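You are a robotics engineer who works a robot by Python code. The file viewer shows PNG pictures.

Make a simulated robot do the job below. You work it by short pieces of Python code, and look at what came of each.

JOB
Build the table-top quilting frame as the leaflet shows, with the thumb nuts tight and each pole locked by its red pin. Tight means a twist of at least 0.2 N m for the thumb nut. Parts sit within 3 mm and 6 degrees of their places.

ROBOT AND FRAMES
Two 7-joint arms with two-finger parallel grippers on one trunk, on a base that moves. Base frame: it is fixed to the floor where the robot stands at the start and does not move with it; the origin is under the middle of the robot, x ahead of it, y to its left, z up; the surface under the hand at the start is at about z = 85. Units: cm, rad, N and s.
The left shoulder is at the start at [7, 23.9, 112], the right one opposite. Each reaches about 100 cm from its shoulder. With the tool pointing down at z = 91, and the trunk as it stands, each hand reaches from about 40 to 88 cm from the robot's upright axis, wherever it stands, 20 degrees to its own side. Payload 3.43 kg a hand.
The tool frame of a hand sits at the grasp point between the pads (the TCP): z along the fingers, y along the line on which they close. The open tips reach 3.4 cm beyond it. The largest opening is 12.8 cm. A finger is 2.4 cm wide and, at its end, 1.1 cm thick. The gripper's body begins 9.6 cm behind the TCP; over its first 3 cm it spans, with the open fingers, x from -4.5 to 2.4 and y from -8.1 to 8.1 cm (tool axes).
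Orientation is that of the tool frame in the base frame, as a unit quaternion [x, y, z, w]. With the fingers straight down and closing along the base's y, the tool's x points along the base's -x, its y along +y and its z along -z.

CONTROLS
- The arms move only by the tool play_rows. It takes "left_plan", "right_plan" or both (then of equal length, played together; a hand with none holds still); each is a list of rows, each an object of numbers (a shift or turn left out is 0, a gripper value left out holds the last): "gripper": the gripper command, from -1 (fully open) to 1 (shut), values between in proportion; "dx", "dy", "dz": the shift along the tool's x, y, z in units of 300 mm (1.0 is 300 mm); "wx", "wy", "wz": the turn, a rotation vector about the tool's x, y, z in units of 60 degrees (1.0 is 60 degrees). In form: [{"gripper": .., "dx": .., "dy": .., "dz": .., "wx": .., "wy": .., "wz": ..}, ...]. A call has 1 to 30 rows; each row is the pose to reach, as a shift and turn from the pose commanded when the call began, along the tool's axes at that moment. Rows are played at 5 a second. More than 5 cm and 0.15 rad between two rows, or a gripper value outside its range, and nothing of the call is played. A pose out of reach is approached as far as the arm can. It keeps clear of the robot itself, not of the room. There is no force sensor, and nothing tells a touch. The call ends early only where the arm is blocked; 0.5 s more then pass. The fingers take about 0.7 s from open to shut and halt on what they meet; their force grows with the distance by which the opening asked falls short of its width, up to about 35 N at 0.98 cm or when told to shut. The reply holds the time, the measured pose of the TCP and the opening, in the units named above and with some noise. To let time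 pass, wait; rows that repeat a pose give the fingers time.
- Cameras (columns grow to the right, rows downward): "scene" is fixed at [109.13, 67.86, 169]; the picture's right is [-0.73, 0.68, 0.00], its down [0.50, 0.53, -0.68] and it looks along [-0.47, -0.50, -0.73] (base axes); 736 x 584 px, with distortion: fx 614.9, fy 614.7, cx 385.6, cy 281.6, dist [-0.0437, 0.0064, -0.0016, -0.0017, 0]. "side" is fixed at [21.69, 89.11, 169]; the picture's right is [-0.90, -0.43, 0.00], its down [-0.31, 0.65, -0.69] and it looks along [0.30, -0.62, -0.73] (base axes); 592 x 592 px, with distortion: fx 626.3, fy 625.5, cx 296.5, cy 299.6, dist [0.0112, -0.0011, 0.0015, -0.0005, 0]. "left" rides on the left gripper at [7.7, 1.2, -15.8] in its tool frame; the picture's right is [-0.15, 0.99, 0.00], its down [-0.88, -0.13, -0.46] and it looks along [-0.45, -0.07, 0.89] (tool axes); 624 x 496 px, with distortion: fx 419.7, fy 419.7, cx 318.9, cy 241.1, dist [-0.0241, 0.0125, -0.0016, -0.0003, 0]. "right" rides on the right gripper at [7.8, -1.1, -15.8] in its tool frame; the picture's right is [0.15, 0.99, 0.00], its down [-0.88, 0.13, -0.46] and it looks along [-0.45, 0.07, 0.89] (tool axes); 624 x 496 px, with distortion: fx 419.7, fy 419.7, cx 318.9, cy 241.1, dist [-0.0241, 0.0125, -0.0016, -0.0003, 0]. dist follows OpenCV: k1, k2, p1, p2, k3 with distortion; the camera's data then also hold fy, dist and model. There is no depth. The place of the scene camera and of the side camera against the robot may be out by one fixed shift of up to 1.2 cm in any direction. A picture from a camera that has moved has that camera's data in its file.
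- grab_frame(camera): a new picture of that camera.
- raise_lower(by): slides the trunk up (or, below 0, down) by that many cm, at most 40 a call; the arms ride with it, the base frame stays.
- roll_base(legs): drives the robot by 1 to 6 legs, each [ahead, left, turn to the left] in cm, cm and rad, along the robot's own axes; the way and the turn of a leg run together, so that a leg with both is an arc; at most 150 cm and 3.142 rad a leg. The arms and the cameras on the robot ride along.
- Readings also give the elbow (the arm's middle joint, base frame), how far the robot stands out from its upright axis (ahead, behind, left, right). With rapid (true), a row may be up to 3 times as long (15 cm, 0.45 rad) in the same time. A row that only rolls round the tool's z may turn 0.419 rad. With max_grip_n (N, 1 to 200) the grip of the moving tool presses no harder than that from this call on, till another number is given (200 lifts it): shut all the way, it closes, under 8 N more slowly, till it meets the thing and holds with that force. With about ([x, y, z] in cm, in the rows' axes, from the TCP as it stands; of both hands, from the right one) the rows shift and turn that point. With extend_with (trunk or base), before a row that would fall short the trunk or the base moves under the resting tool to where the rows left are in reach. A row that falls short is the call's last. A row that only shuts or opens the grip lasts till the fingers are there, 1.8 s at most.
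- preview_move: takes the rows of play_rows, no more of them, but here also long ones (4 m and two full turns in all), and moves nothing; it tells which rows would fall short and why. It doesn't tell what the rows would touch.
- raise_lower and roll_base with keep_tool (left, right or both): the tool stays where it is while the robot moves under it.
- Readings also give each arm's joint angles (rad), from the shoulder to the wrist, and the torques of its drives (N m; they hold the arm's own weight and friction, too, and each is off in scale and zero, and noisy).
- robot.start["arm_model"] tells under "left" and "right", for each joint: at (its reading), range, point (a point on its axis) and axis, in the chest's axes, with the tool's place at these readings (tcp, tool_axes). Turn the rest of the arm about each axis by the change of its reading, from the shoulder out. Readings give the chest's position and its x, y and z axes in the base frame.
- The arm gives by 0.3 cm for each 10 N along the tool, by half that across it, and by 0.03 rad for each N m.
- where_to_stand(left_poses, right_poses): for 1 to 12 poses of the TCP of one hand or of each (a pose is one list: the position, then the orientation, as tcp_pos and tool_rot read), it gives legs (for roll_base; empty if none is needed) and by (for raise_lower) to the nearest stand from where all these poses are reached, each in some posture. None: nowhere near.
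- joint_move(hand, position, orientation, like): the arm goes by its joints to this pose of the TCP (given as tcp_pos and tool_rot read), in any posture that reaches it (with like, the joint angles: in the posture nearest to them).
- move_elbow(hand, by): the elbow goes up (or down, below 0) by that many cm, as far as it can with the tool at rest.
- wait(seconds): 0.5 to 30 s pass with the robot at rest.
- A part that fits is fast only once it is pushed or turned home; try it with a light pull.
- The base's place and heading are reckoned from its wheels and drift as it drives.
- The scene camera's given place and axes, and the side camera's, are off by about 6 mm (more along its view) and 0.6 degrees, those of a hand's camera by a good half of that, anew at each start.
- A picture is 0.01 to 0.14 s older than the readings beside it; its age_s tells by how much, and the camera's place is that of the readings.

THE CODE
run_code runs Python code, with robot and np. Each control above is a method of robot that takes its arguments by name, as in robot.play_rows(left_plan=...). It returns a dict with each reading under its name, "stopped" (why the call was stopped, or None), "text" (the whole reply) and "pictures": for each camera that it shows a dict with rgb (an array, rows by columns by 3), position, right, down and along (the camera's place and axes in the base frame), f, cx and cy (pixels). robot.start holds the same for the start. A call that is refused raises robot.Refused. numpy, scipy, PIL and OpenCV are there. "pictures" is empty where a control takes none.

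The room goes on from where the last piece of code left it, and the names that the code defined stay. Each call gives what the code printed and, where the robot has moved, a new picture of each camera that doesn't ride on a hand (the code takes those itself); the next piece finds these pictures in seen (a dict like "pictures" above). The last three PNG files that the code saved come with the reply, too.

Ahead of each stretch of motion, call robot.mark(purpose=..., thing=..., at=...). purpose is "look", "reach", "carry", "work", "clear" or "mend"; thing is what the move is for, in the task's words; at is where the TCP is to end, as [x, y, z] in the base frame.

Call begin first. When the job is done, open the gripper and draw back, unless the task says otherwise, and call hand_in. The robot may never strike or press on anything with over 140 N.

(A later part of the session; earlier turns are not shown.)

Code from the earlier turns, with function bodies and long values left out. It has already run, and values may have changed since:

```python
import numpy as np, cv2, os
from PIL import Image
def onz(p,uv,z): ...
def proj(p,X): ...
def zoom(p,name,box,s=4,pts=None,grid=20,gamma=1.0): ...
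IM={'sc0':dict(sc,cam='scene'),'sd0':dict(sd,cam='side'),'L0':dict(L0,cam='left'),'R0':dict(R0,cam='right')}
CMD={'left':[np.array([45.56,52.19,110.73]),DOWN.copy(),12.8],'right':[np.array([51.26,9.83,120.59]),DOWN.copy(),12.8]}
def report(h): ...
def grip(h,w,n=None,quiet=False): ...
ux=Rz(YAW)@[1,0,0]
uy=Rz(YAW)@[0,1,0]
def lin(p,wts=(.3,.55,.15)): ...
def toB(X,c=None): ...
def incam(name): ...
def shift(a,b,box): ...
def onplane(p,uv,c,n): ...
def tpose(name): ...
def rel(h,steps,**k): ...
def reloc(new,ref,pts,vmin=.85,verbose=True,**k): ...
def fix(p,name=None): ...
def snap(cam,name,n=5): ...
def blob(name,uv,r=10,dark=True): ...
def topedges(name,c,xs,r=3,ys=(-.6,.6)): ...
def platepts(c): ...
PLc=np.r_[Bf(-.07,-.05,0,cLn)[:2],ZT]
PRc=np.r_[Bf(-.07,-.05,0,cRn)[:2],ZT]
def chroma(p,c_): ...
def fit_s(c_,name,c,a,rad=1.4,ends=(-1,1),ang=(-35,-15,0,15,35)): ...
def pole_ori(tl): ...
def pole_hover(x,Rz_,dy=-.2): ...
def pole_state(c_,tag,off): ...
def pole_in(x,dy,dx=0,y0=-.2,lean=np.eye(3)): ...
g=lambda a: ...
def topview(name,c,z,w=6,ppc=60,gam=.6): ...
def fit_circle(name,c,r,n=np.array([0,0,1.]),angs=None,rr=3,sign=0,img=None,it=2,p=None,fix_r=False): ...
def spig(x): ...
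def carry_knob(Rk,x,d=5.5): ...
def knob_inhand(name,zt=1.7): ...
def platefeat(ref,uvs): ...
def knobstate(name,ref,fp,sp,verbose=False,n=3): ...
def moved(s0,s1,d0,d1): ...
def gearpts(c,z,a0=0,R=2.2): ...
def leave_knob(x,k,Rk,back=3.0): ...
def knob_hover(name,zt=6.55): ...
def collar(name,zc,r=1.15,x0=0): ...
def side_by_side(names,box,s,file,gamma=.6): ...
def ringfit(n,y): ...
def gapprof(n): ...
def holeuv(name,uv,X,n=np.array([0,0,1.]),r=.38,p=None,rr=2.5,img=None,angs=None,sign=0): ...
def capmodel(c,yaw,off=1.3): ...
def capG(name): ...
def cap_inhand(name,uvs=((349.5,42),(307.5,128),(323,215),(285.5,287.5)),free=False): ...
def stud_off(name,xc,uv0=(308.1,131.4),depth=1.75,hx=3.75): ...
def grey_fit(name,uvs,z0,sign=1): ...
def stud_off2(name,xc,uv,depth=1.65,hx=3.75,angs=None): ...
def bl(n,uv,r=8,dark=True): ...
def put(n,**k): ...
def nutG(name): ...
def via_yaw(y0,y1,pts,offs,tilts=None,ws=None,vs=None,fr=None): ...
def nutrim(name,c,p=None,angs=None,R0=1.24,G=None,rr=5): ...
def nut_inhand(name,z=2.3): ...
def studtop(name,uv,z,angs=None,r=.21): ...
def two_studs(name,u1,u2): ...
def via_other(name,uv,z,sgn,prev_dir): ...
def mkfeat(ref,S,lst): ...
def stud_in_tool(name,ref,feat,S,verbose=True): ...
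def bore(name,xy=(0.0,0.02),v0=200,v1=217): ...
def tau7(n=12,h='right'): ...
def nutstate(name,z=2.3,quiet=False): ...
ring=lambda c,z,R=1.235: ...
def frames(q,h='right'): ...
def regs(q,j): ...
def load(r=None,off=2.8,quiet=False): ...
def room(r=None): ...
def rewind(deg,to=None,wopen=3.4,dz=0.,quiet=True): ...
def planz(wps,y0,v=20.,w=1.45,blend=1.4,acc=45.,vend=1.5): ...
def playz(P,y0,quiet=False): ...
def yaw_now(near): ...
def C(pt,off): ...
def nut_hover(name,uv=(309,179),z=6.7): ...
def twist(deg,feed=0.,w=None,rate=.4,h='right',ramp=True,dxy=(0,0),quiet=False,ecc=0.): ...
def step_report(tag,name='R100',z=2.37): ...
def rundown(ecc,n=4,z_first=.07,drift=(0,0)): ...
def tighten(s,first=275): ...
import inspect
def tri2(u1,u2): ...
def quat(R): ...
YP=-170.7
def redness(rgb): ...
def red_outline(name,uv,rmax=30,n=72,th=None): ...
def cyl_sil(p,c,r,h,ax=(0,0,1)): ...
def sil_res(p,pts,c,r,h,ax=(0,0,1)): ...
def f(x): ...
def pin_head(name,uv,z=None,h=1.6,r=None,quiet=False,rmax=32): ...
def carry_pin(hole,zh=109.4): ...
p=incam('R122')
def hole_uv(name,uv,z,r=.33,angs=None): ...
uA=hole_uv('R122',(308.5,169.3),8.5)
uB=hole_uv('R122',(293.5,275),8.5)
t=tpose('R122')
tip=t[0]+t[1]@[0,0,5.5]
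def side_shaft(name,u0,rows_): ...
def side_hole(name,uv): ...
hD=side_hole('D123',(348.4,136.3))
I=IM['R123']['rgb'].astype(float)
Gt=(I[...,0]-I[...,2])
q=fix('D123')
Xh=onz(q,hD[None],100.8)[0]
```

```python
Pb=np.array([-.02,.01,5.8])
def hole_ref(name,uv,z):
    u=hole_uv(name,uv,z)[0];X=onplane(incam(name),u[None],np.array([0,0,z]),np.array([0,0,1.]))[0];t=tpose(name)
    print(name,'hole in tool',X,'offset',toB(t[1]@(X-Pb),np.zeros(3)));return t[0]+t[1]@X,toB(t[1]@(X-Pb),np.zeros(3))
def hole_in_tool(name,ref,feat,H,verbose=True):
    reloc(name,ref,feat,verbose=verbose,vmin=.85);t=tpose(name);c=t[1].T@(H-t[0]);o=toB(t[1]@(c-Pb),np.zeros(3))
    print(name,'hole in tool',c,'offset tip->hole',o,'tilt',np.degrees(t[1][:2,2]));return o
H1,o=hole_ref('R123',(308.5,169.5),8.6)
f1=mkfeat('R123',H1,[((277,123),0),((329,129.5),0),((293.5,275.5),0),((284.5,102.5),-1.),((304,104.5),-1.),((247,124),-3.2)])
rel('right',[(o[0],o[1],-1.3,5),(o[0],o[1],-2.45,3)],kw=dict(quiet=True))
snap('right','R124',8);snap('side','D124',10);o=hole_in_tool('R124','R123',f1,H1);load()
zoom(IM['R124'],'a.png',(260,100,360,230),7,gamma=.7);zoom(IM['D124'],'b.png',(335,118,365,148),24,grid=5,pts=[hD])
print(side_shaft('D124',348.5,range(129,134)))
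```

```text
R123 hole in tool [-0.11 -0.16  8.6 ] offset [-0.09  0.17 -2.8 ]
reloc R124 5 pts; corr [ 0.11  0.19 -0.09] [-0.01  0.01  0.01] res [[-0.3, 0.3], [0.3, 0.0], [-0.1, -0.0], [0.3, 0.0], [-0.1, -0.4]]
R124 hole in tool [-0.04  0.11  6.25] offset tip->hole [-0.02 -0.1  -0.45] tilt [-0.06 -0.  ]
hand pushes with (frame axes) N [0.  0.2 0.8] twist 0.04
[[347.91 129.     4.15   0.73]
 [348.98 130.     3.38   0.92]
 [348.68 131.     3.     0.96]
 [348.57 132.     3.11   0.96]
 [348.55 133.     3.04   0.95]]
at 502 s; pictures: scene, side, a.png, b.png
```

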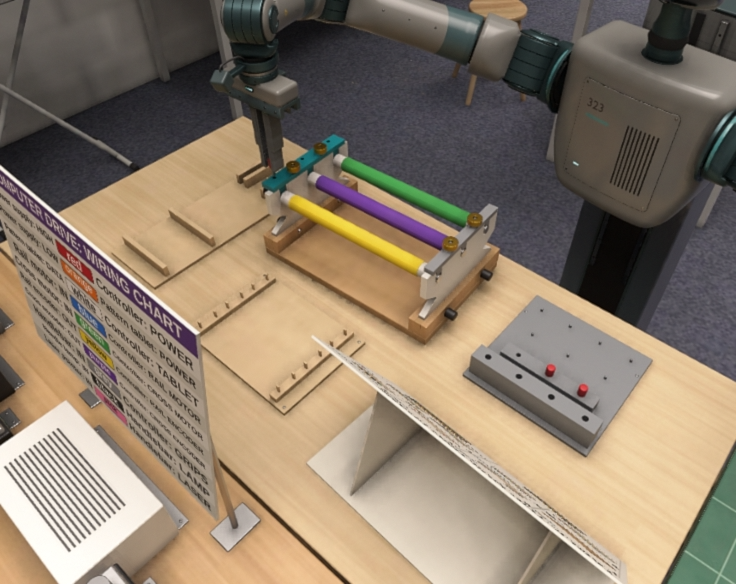

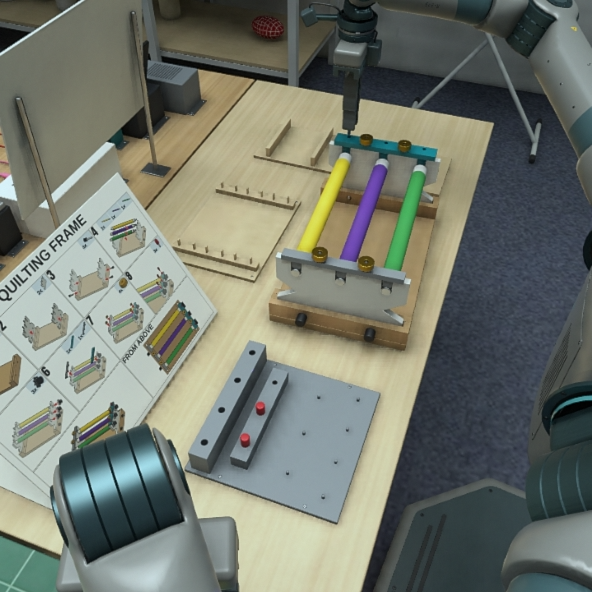

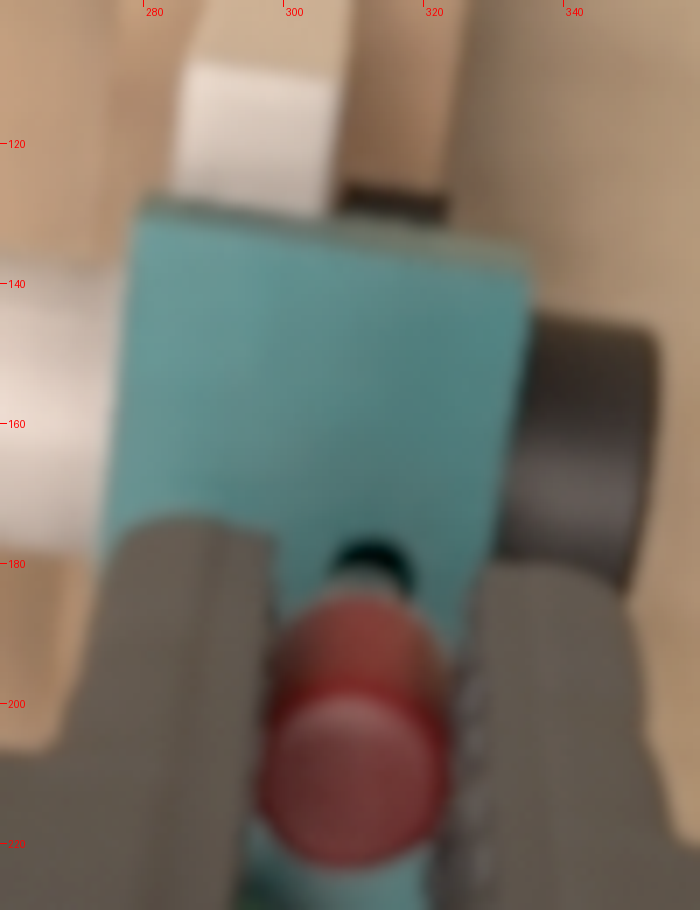

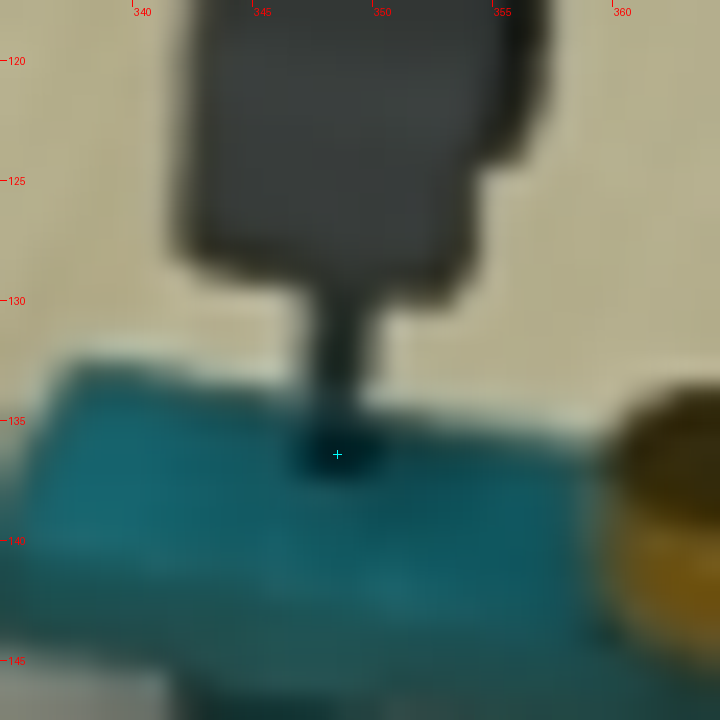

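```python
robot.mark(purpose='work',thing='red pin',at=[float(a) for a in CMD['right'][0]-[0,0,2.6]])
rel('right',[(-.035,-.09,-.2,1),(-.035,-.09,-1.0,1.5)],kw=dict(quiet=True))
snap('right','R125',6);o=hole_in_tool('R125','R123',f1,H1);load();pin_head('R125',(310,205),z=2.05)
zoom(IM['R125'],'a.png',(260,100,360,230),7,gamma=.7)
```

```text
reloc R125 5 pts; corr [-0.02  0.04 -0.15] [ 0.02 -0.    0.02] res [[-0.5, 0.1], [0.3, 1.0], [-0.3, 0.2], [0.2, -0.4], [0.1, -0.5]]
R125 hole in tool [-0.04 -0.01  5.32] offset tip->hole [-0.02  0.02  0.48] tilt [-0.12 -0.05]
hand pushes with (frame axes) N [0.2 0.1 0.8] twist -0.04
R125 pin head [0.03 0.05 2.05] r 0.645 err 0.37
at 503 s; pictures: scene, side, a.png
```

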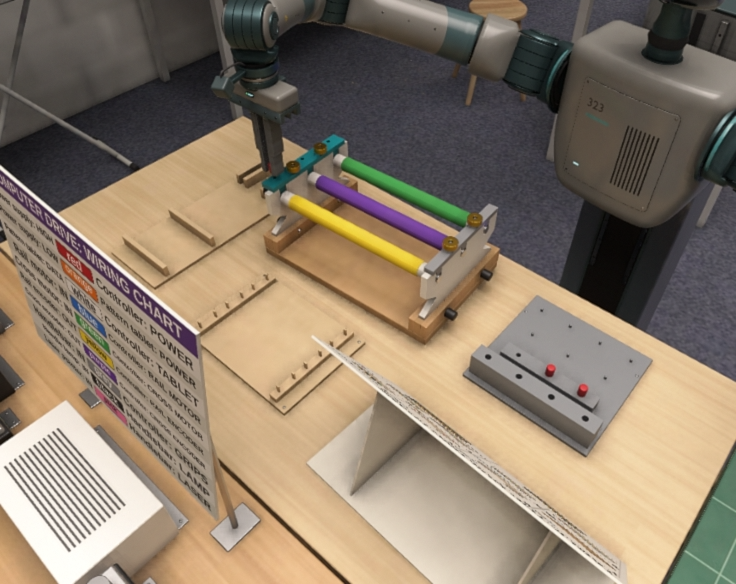

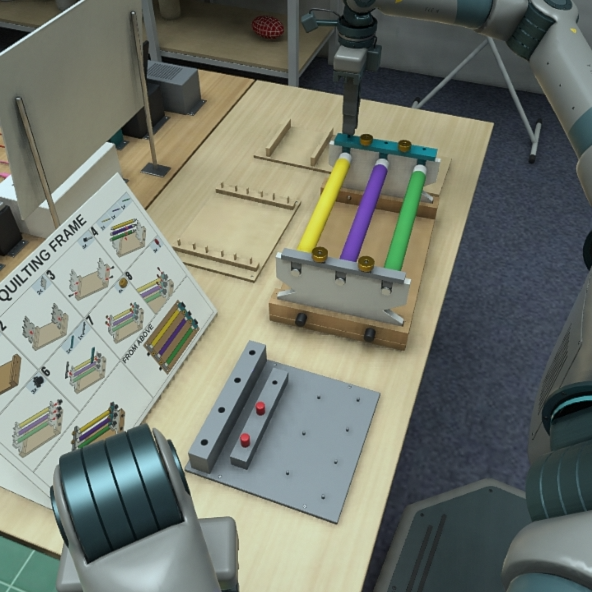

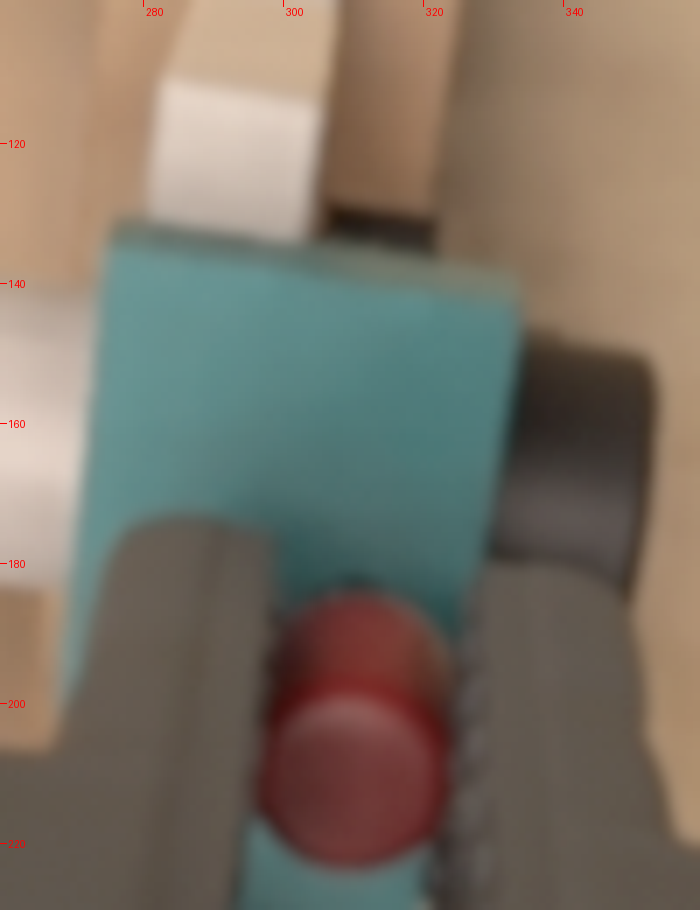

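```python
rel('right',[(0,.01,-1.4,2)],kw=dict(quiet=True))
snap('right','R126',6);o=hole_in_tool('R126','R123',f1,H1);load();pin_head('R126',(310,205),z=2.05)
zoom(IM['R126'],'a.png',(260,100,360,230),7,gamma=.7)
```

```text
reloc R126 4 pts; corr [ 0.13  0.03 -0.1 ] [0.02 0.   0.01] res [[-0.1, 0.4], [0.0, 0.4], [0.4, -0.5], [-0.2, -0.5]]
R126 hole in tool [-0.05  0.05  3.94] offset tip->hole [-0.03 -0.04  1.86] tilt [-0.04 -0.06]
hand pushes with (frame axes) N [-0.2  0.2  0.9] twist 0.04
R126 pin head [0.01 0.05 2.05] r 0.641 err 0.51
at 504 s; pictures: scene, side, a.png
```

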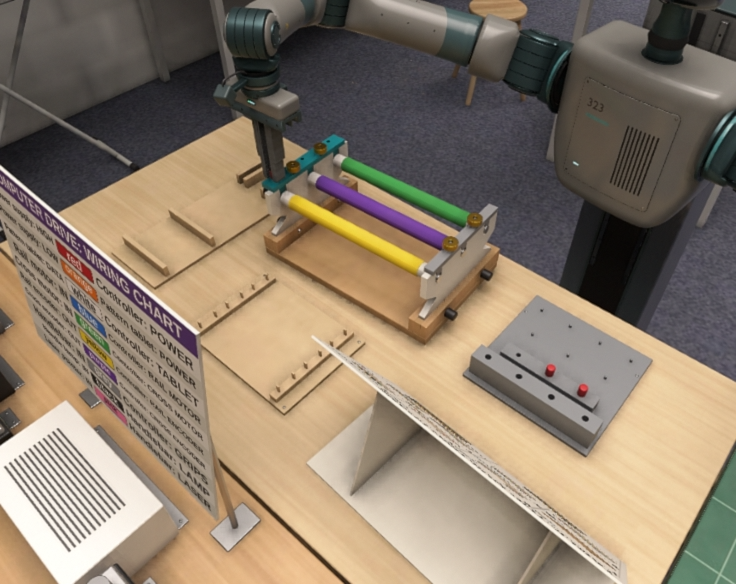

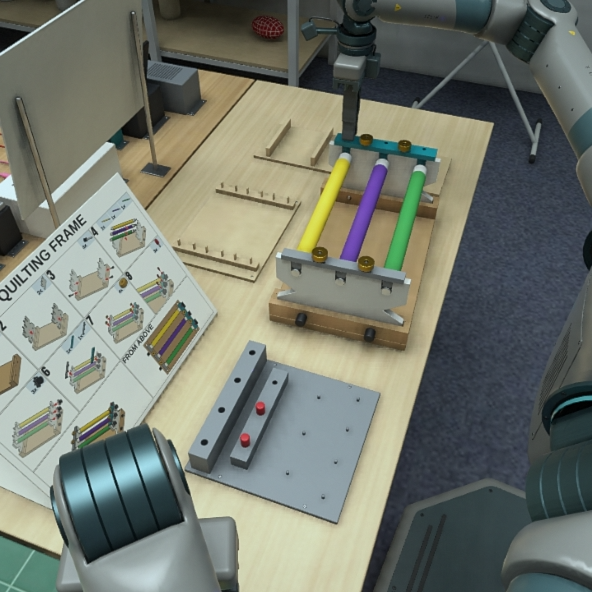

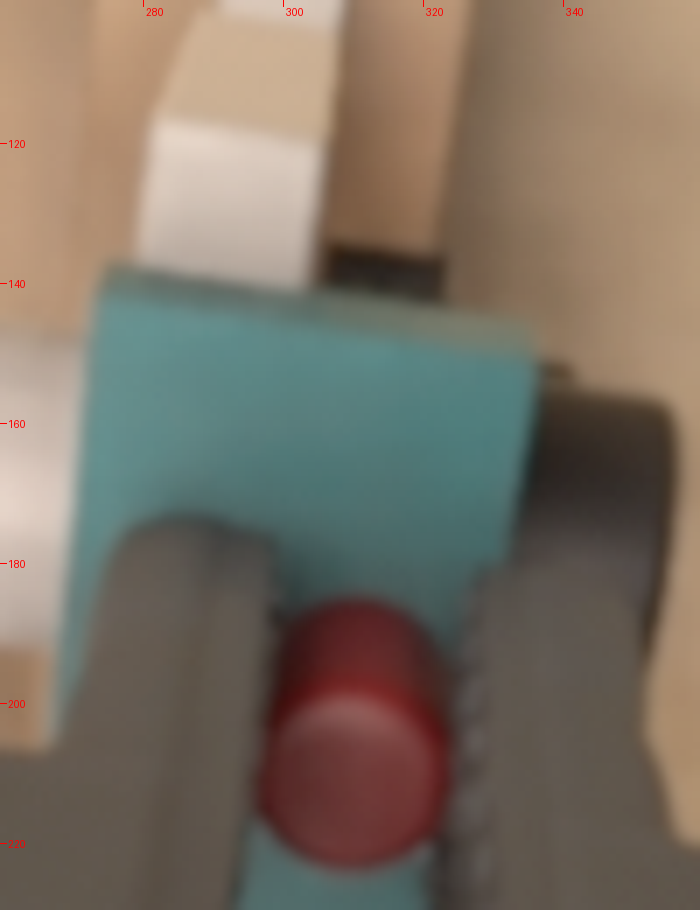

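```python
zc=CMD['right'][0][2]
rel('right',[(0,-.01,-.6,1)],kw=dict(quiet=True))
snap('right','R127',6);o=hole_in_tool('R127','R123',f1,H1);load();pin_head('R127',(310,205),z=2.05);report('right')
zoom(IM['R127'],'a.png',(260,100,360,230),7,gamma=.7)
```

```text
reloc R127 4 pts; corr [ 0.02  0.15 -0.08] [-0.   -0.01  0.  ] res [[-0.1, 0.5], [-0.0, 0.2], [0.4, -0.5], [-0.2, -0.2]]
R127 hole in tool [-0.04  0.06  3.87] offset tip->hole [-0.03 -0.05  1.93] tilt [ 0.2  -0.02]
hand pushes with (frame axes) N [ -0.3   0.7 -10.1] twist -0.03
R127 pin head [0.   0.05 2.05] r 0.643 err 0.51
right t 505.1 cmd [ 59.67 -12.68 103.95] meas-cmd [0.23 0.05 0.71] rot err deg [-0.1  -0.12 -0.12] w 1.26 q [ 1.96  1.   -1.7   1.63 -1.35  1.75  0.49] tau [15.07 -5.96  6.19 -0.73  0.09 -0.14 -0.06] elbow [31.53, -30.35, 121.22] chest [0.1, 27.98, 111.75]
at 505 s; pictures: scene, side, a.png
```

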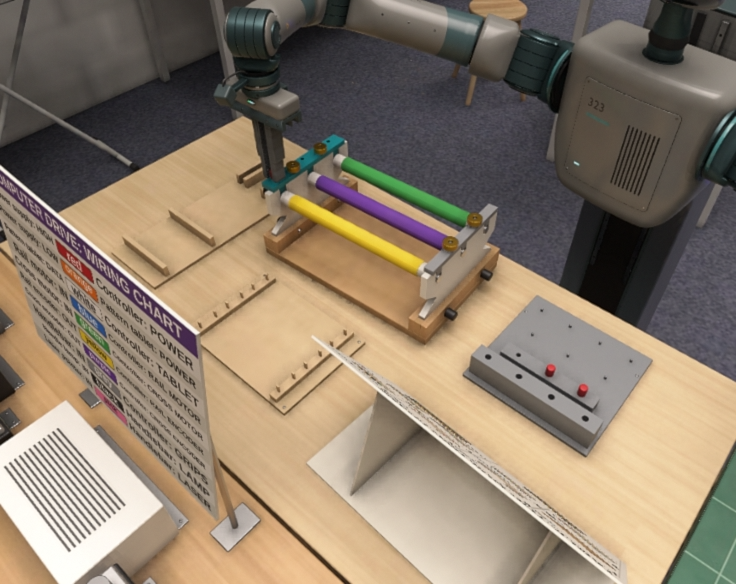

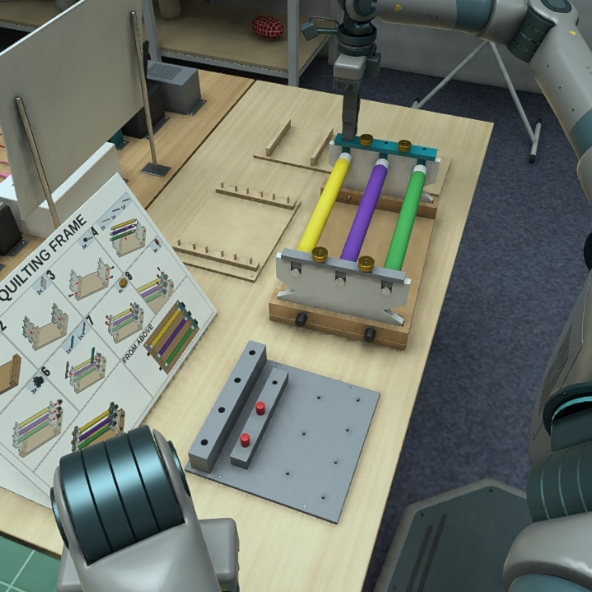

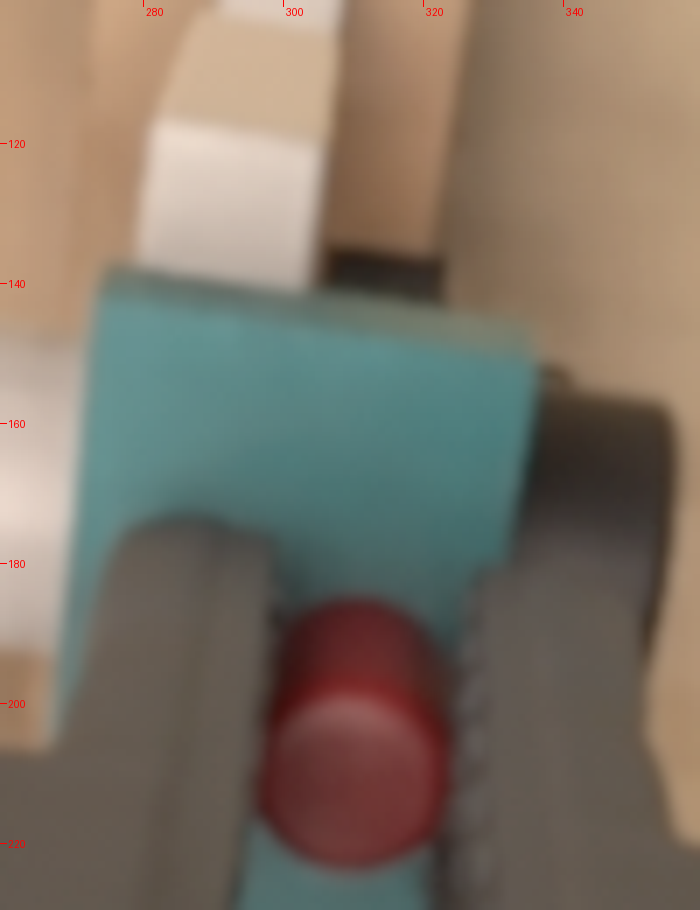

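```python
rel('right',[(0,-.01,-.38,1)],kw=dict(quiet=True))
snap('right','R128',6);o=hole_in_tool('R128','R123',f1,H1);load();pin_head('R128',(310,205),z=2.05);report('right')
for a,b in (('R126','R127'),('R127','R128')):print(shift(a,b,(265,110,300,150)),shift(a,b,(300,196,320,224)))
zoom(IM['R128'],'a.png',(260,100,360,230),7,gamma=.7)
```

```text
reloc R128 4 pts; corr [-0.04 -0.02 -0.13] [ 0.02 -0.01  0.01] res [[-0.3, 0.3], [0.1, 0.5], [0.4, -0.5], [-0.2, -0.5]]
R128 hole in tool [-0.06  0.06  3.92] offset tip->hole [-0.05 -0.04  1.88] tilt [ 0.28 -0.06]
hand pushes with (frame axes) N [ -0.1   1.3 -17.2] twist -0.03
R128 pin head [0.   0.04 2.05] r 0.642 err 0.49
right t 505.6 cmd [ 59.68 -12.68 103.57] meas-cmd [0.21 0.04 1.09] rot err deg [ 0.02 -0.23 -0.24] w 1.26 q [ 1.96  1.   -1.7   1.64 -1.35  1.75  0.49] tau [11.19 -5.4   3.9   0.02  0.21 -0.25 -0.06] elbow [31.53, -30.35, 121.22] chest [0.05, 28.02, 111.75]
(array([0.  , 0.25]), 0.998) (array([0., 0.]), 0.995)
(array([0., 0.]), 0.997) (array([0.12, 0.12]), 0.993)
at 506 s; pictures: scene, side, a.png
```

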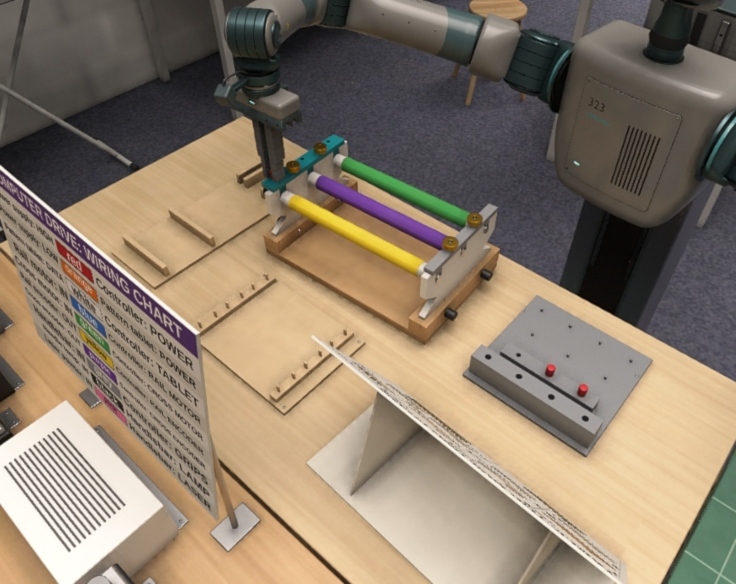

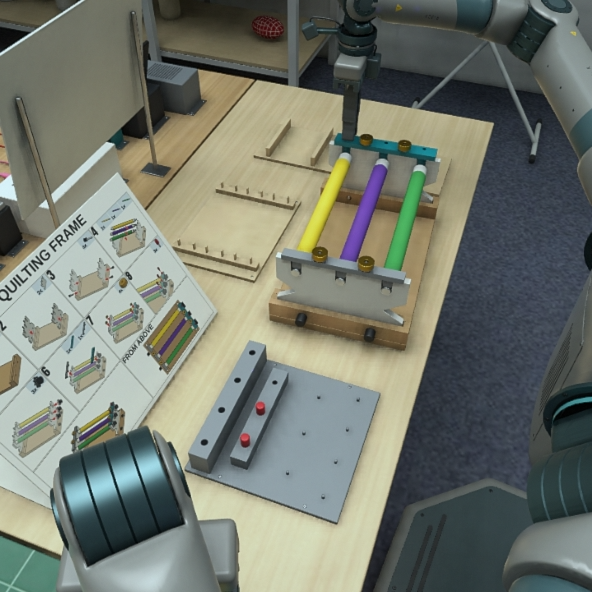

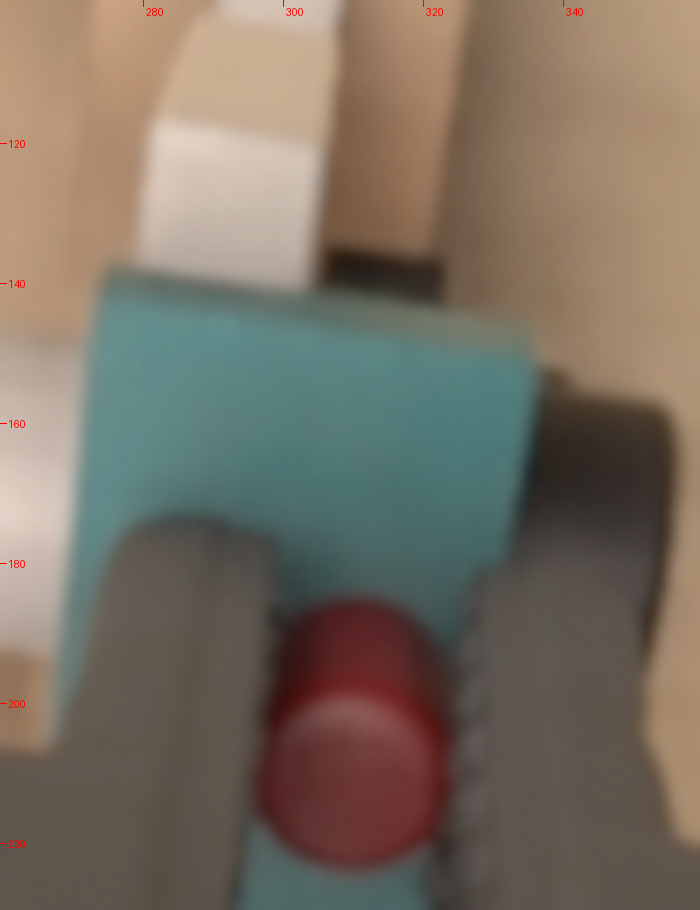

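```python
rel('right',[(0,0,1.3,2)],kw=dict(quiet=True))
snap('right','R129',6);o=hole_in_tool('R129','R123',f1,H1);load();report('right')
print(shift('R128','R129',(265,110,300,150)),shift('R128','R129',(300,196,320,224)))
```

```text
reloc R129 4 pts; corr [ 0.11  0.02 -0.1 ] [ 0.01 -0.    0.02] res [[-0.2, 0.2], [0.2, 0.1], [0.3, -0.0], [-0.2, -0.3]]
R129 hole in tool [0.01 0.02 4.1 ] offset tip->hole [ 0.03 -0.01  1.7 ] tilt [ 0.02 -0.06]
hand pushes with (frame axes) N [-0.   0.3  2.1] twist 0.0
right t 506.9 cmd [ 59.68 -12.68 104.87] meas-cmd [ 0.24  0.02 -0.1 ] rot err deg [-0.12  0.1  -0.24] w 1.26 q [ 1.97  1.   -1.7   1.63 -1.35  1.76  0.49] tau [22.43 -7.76  9.84 -2.67  0.   -0.17 -0.03] elbow [31.34, -29.86, 121.46] chest [0.34, 27.95, 111.73]
(array([-0.25, -2.38]), 0.995) (array([-0.12, -0.12]), 0.992)
at 507 s; pictures: scene, side
```

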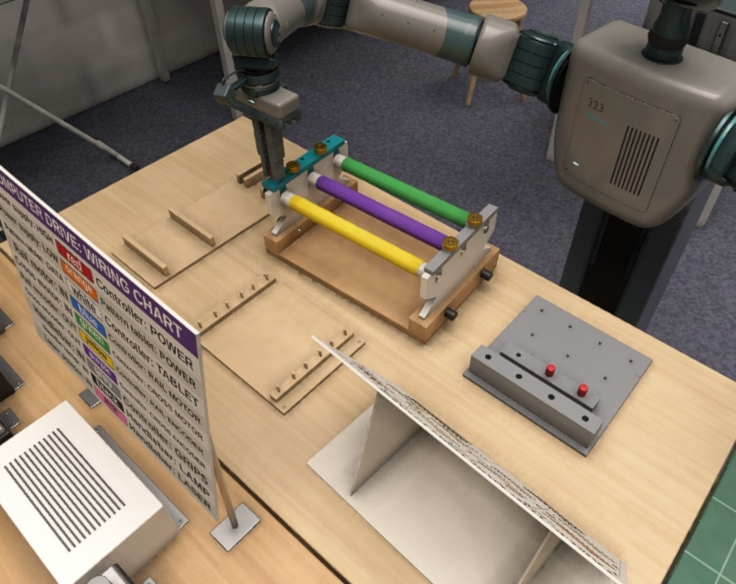

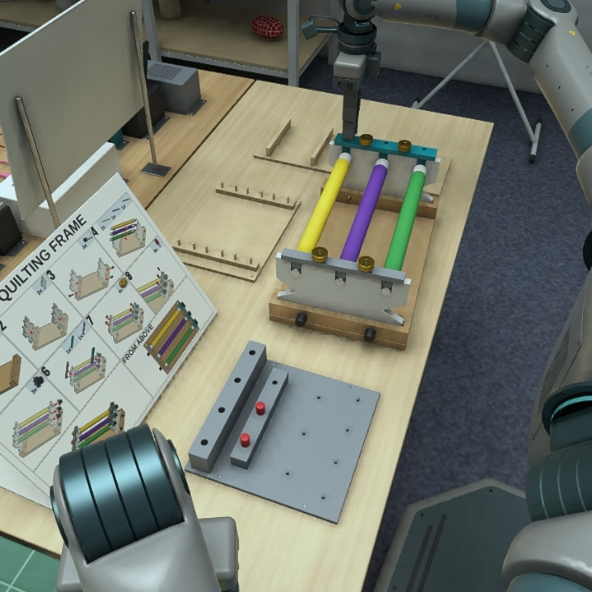

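```python
rel('right',[(0,-.01,-1.85,2)],kw=dict(quiet=True))
snap('right','R130',6);o=hole_in_tool('R130','R123',f1,H1);load();report('right')
print(shift('R128','R130',(265,110,300,150)),shift('R128','R130',(300,196,320,224)))
snap('side','D130',8);snap('scene','S130',8)
zoom(IM['S130'],'a.png',(250,145,320,215),12,gamma=.7)
```

```text
reloc R130 3 pts; corr [ 0.18  0.06 -0.09] [0.   0.   0.01] res [[0.0, 0.5], [0.5, -0.1], [-0.7, -0.2]]
R130 hole in tool [-0.03  0.05  3.75] offset tip->hole [-0.03 -0.03  2.05] tilt [ 0.58 -0.15]
hand pushes with (frame axes) N [ -1.2   3.8 -28.5] twist -0.03
right t 508.2 cmd [ 59.68 -12.69 103.02] meas-cmd [0.24 0.06 1.46] rot err deg [-0.19 -0.48 -0.24] w 1.27 q [ 1.97  1.   -1.72  1.64 -1.35  1.74  0.49] tau [ 5.32 -6.71 -0.18  1.38  0.92 -0.21 -0.06] elbow [31.26, -30.0, 121.56] chest [0.0, 28.12, 111.77]
(array([-0.5,  0. ]), 0.998) (array([0.12, 0.5 ]), 0.986)
at 508 s; pictures: scene, side, a.png
```

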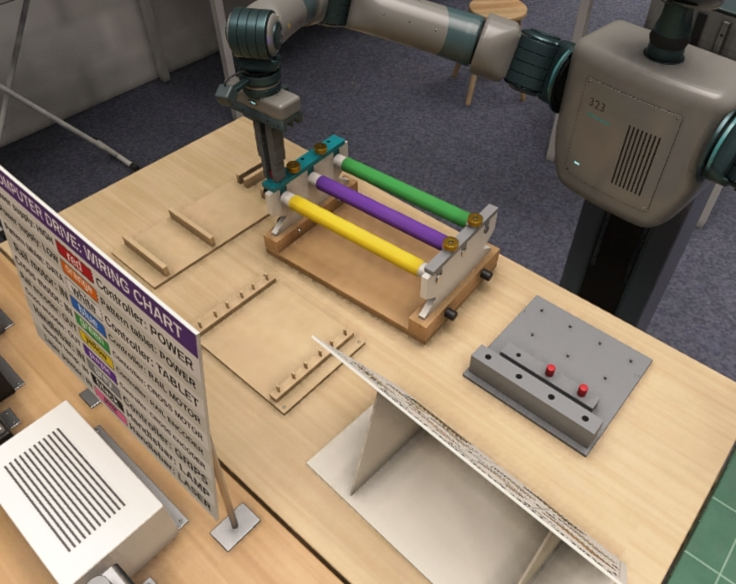

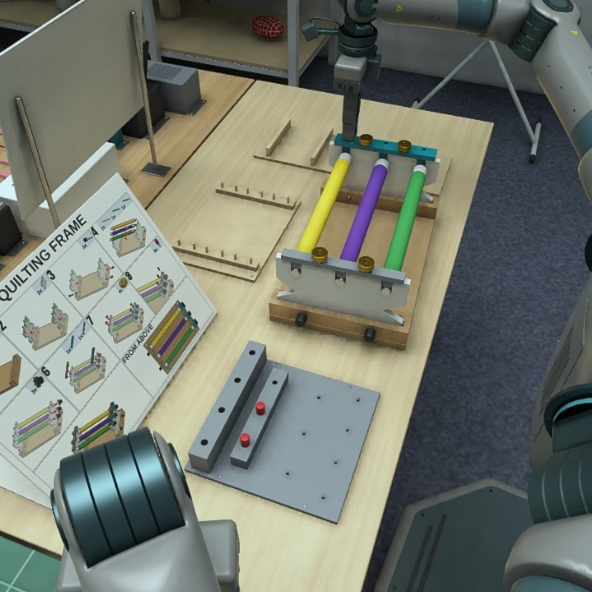

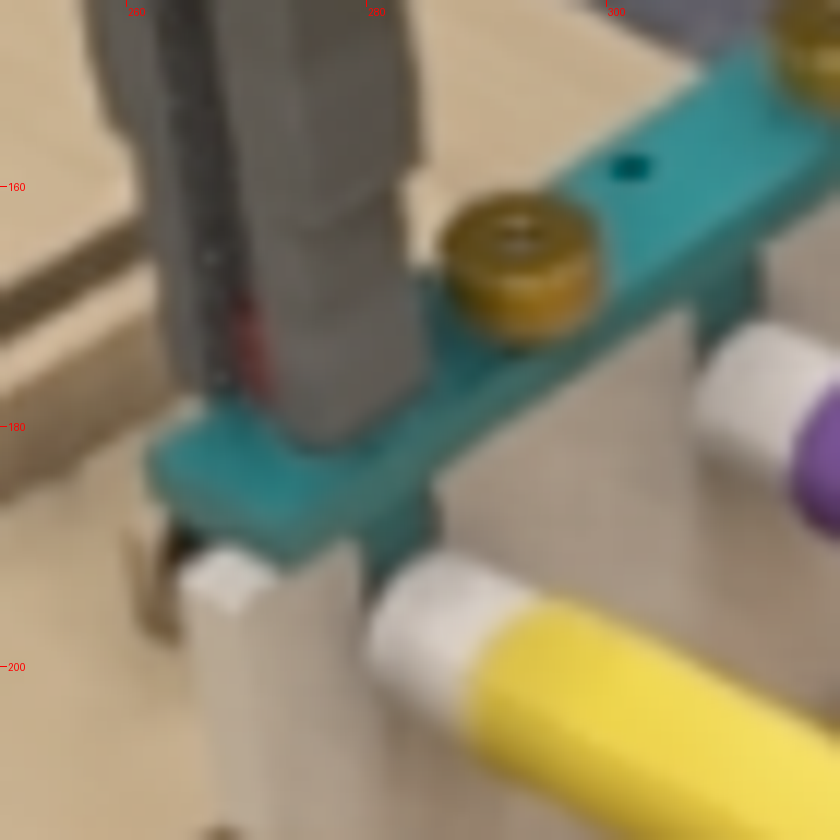

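```python
rel('right',[(0,0,1.85,2)],kw=dict(quiet=True))
snap('right','R131',6);o=hole_in_tool('R131','R123',f1,H1);load();report('right')
print(shift('R128','R131',(265,110,300,150)),shift('R128','R131',(300,196,320,224)))
```

```text
reloc R131 4 pts; corr [ 0.1  -0.   -0.14] [ 0.02 -0.    0.01] res [[-0.0, 0.4], [-0.1, 0.0], [0.7, -0.1], [-0.3, -0.3]]
R131 hole in tool [0.03 0.06 4.07] offset tip->hole [ 0.05 -0.06  1.73] tilt [0.01 0.04]
hand pushes with (frame axes) N [-1.3  0.1  0.2] twist 0.03
right t 510.2 cmd [ 59.68 -12.69 104.87] meas-cmd [ 0.27 -0.05 -0.03] rot err deg [ 0.    0.   -0.24] w 1.26 q [ 1.98  1.   -1.71  1.64 -1.34  1.76  0.49] tau [20.61 -6.21  9.51 -1.78  0.08  0.13  0.  ] elbow [31.47, -30.13, 121.72] chest [0.53, 28.03, 111.81]
(array([ 0.88, -2.38]), 0.993) (array([0.12, 0.5 ]), 0.982)
at 510 s; pictures: scene, side
```

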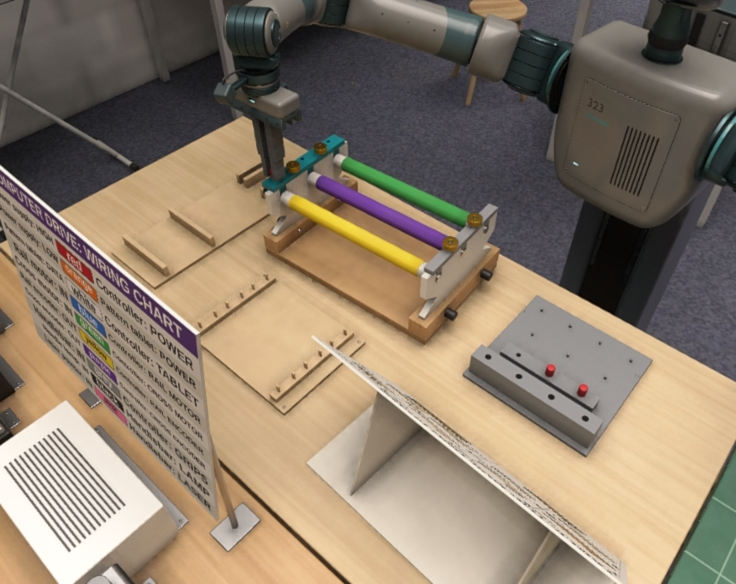

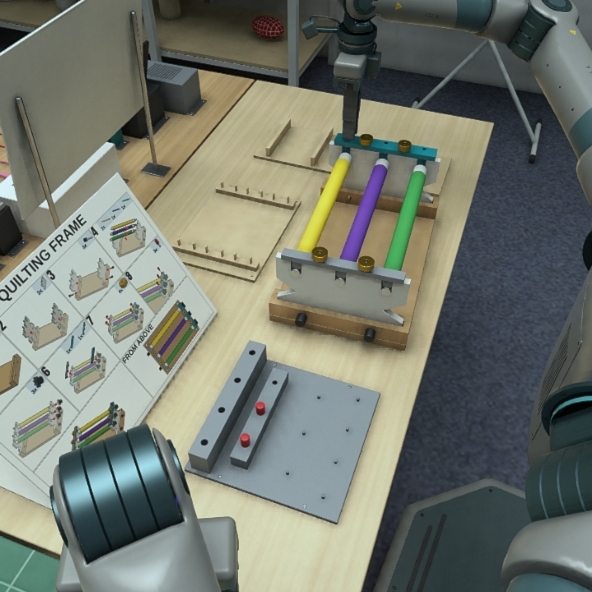

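```python
rel('right',[(-.02,0,-.42,1.5)],kw=dict(quiet=True));load()
robot.mark(purpose='clear',thing='red pin',at=[59.7,-12.7,108.5])
grip('right',2.8,quiet=True);snap('right','R132',6);hole_in_tool('R132','R123',f1,H1);pin_head('R132',(310,205),z=2.0)
PG=np.array([49.84,38.79,91.8])   # command at which the first pin was centred
dP={'r2':np.array([-.58,5.79,0]),'r3':np.array([-1.16,11.55,0])}
def to_pin(k):
    p0=CMD['right'][0].copy();h=PG+dP[k]+[.05,0,3.4]
    robot.mark(purpose='reach',thing='red pin',at=[float(a) for a in PG+dP[k]])
    P=planz([(p0+[0,0,4.5],YP,2.8,10),(np.r_[h[0],h[1]-4,108.8],YP,2.8,22),(np.r_[h[:2],103],YP,2.8,16),(h,YP,2.8,12)],YP,w=.71)
    playz(P,YP)
to_pin('r2')
snap('right','R133',5);snap('scene','S133',8);snap('side','D133',8)
c,O_=pin_head('R133',(309,184),z=5.45)
zoom(IM['R133'],'a.png',(180,100,460,260),3.5,pts=O_[::4]);zoom(IM['S133'],'b.png',(250,135,350,215),10,gamma=.7);zoom(IM['R132'],'c.png',(260,100,360,230),7,gamma=.7)
```

```text
hand pushes with (frame axes) N [-2.5  0.7 -2.5] twist 0.01
reloc R132 4 pts; corr [ 0.33  0.03 -0.08] [0.01 0.02 0.04] res [[-0.1, 2.2], [0.2, 0.3], [1.4, -0.8], [-2.7, -0.3]]
R132 hole in tool [ 0.08 -0.35  3.84] offset tip->hole [0.08 0.36 1.96] tilt [0.36 0.07]
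R132 pin head [ 0.07 -0.49  2.  ] r 0.654 err 0.47
right t 517.2 cmd [49.31 44.58 95.2 ] meas-cmd [ 0.4   0.08 -0.04] rot err deg [ 0.02 -0.23 -0.12] w 2.83 q [ 1.89 -0.08 -1.75  1.58 -1.25  1.37  1.46] tau [25.86  5.19  9.64 -4.52  0.11 -0.09 -0.06] elbow [47.56, 11.01, 124.09] chest [0.47, 28.29, 111.84]
R133 pin head [-0.2   0.1   5.45] r 0.67 err 0.28
at 517 s; pictures: scene, side, a.png, b.png, c.png
```

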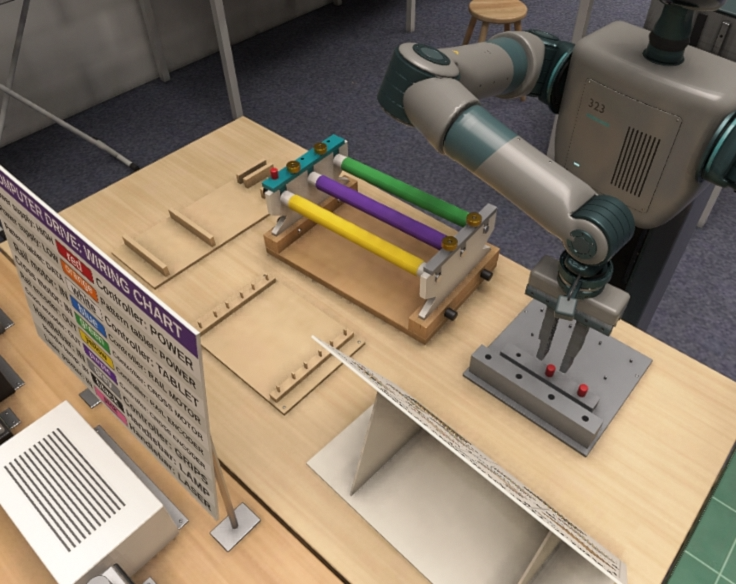

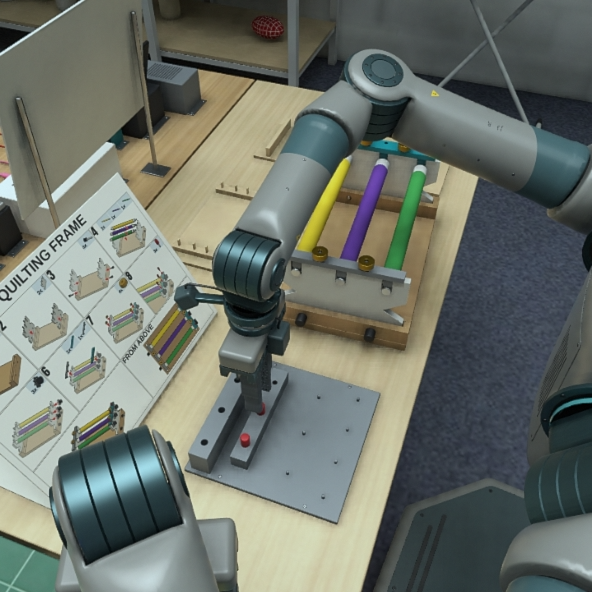

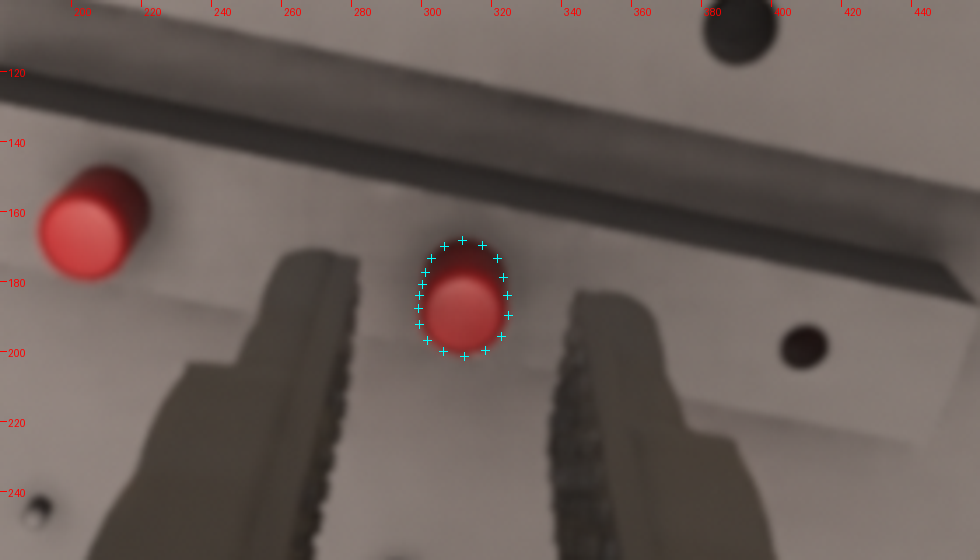

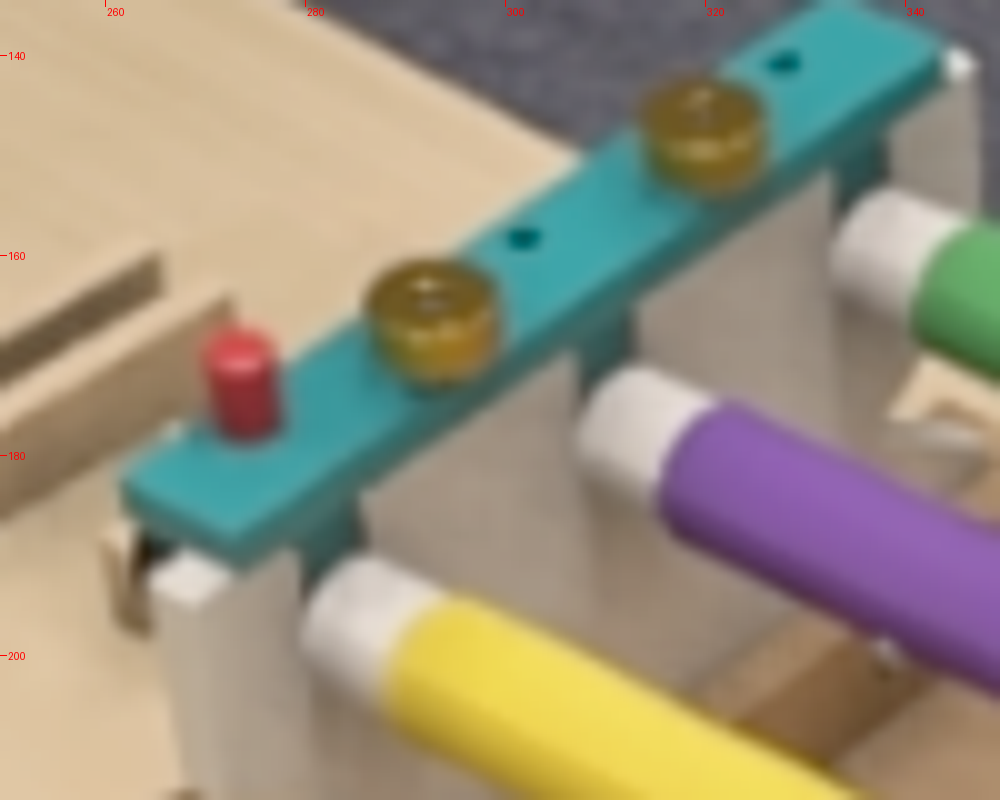

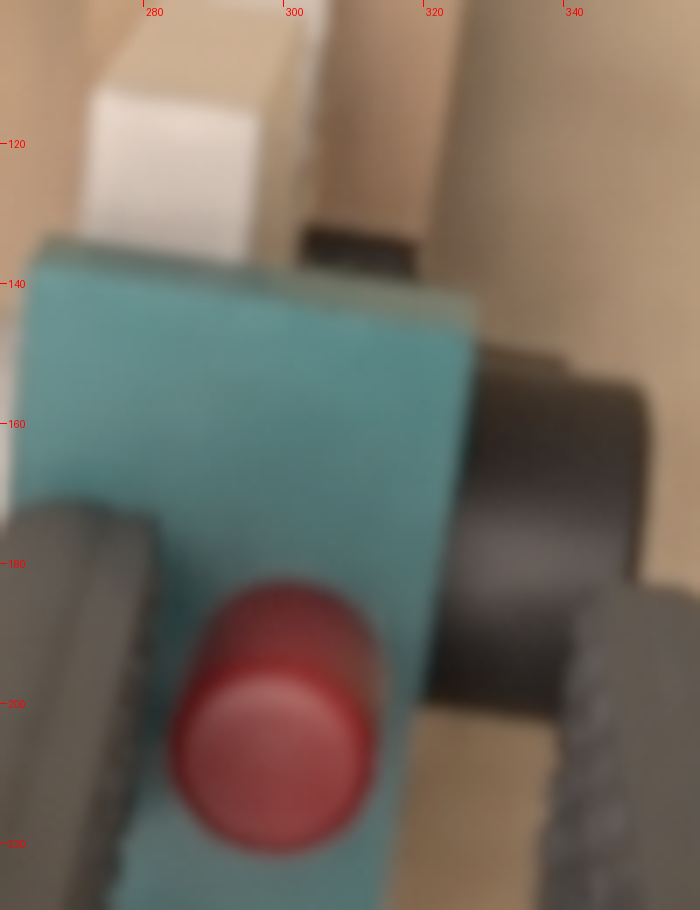

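```python
print([k for k in IM if k[0] in 'SD'])
BX=dict(Rcap_near=(312,136,346,156),Rnut_far=(284,158,302,174),Rplate_end=(263,188,282,205),Lcap=(440,212,486,250),Lcap_end=(418,255,440,280),base=(405,315,445,345),baseR=(262,230,290,258),yel=(282,188,305,208))
for a,b in (('S118','S122'),('S122','S130'),('S122','S133')):
    print(a,b,{k:(shift(a,b,v)[0].round(2).tolist()) for k,v in BX.items()})
BD=dict(Lcap=(305,245,380,275),Lend=(272,245,295,275),base=(380,325,412,352),Rnut=(395,138,415,155))
for a,b in (('D118','D123'),('D123','D130'),('D123','D133')):
    print(a,b,{k:(shift(a,b,v)[0].round(2).tolist()) for k,v in BD.items()})
q=fix('S133');print(proj(q,np.array([PRc,PRc+uy,PRc+ux,PLc,PLc+uy,PLc+ux])))
q=fix('D133');print(proj(q,np.array([PLc,PLc+uy,PLc+ux])))
im=Image.new('RGB',(1400,620))
for i,n in enumerate(('S122','S133')):
    zoom(IM[n],'t.png',(250,120,520,350),2.59);im.paste(Image.open('t.png'),(700*i,0))
im.save('a.png')
```

```text
['S60', 'D60', 'S61', 'D61', 'S62', 'D62', 'S63', 'D63', 'S64', 'D64', 'S65', 'D65', 'S66', 'D66', 'S67', 'D67', 'S68', 'S69', 'D69', 'S70', 'D70', 'S71', 'D71', 'S72', 'D72', 'S73', 'D73', 'S74', 'D74', 'S75', 'D75', 'S76', 'D76', 'D77', 'D78', 'S78', 'D79', 'S79', 'D80', 'D81', 'S81', 'D82', 'S82', 'D83', 'S83', 'D84', 'S84', 'D85', 'S85', 'D86', 'S86', 'D87', 'S87', 'D88', 'S88', 'D89', 'D90', 'S89', 'D91', 'D92', 'D93', 'S93', 'D94', 'S94', 'D95', 'S95', 'S96', 'S118', 'D118', 'S122', 'D122', 'D123', 'D124', 'D130', 'S130', 'S133', 'D133']
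S118 S122 {'Rcap_near': [0.0, 0.38], 'Rnut_far': [-0.12, 0.0], 'Rplate_end': [0.0, 0.12], 'Lcap': [0.0, 0.0], 'Lcap_end': [0.0, 0.0], 'base': [0.0, 0.0], 'baseR': [0.0, 0.0], 'yel': [0.12, 0.0]}
S122 S130 {'Rcap_near': [0.25, 0.12], 'Rnut_far': [0.62, 0.0], 'Rplate_end': [0.12, 0.12], 'Lcap': [0.25, 0.12], 'Lcap_end': [0.25, 0.12], 'base': [0.0, 0.0], 'baseR': [0.0, 0.0], 'yel': [0.12, 0.25]}
S122 S133 {'Rcap_near': [0.12, 0.0], 'Rnut_far': [0.25, 0.0], 'Rplate_end': [0.0, -0.25], 'Lcap': [-0.75, -0.5], 'Lcap_end': [-0.62, -0.12], 'base': [0.0, 0.0], 'baseR': [0.0, -0.12], 'yel': [-0.25, -0.25]}
D118 D123 {'Lcap': [0.0, 0.0], 'Lend': [0.0, 0.0], 'base': [0.0, 0.0], 'Rnut': [-0.25, -0.25]}
D123 D130 {'Lcap': [-0.12, 0.25], 'Lend': [-0.12, 0.25], 'base': [0.0, 0.0], 'Rnut': [-0.25, 0.12]}
D123 D133 {'Lcap': [0.12, -0.75], 'Lend': [-8.12, 4.0], 'base': [0.0, 0.0], 'Rnut': [14.0, -14.0]}
[[307.41 165.4 ]
 [311.3  167.26]
 [303.85 167.87]
 [460.69 239.34]
 [465.77 241.79]
 [457.45 242.56]]
[[342.23 267.13]
 [340.75 271.28]
 [336.16 265.9 ]]
at 517 s; pictures: t.png, a.png
```

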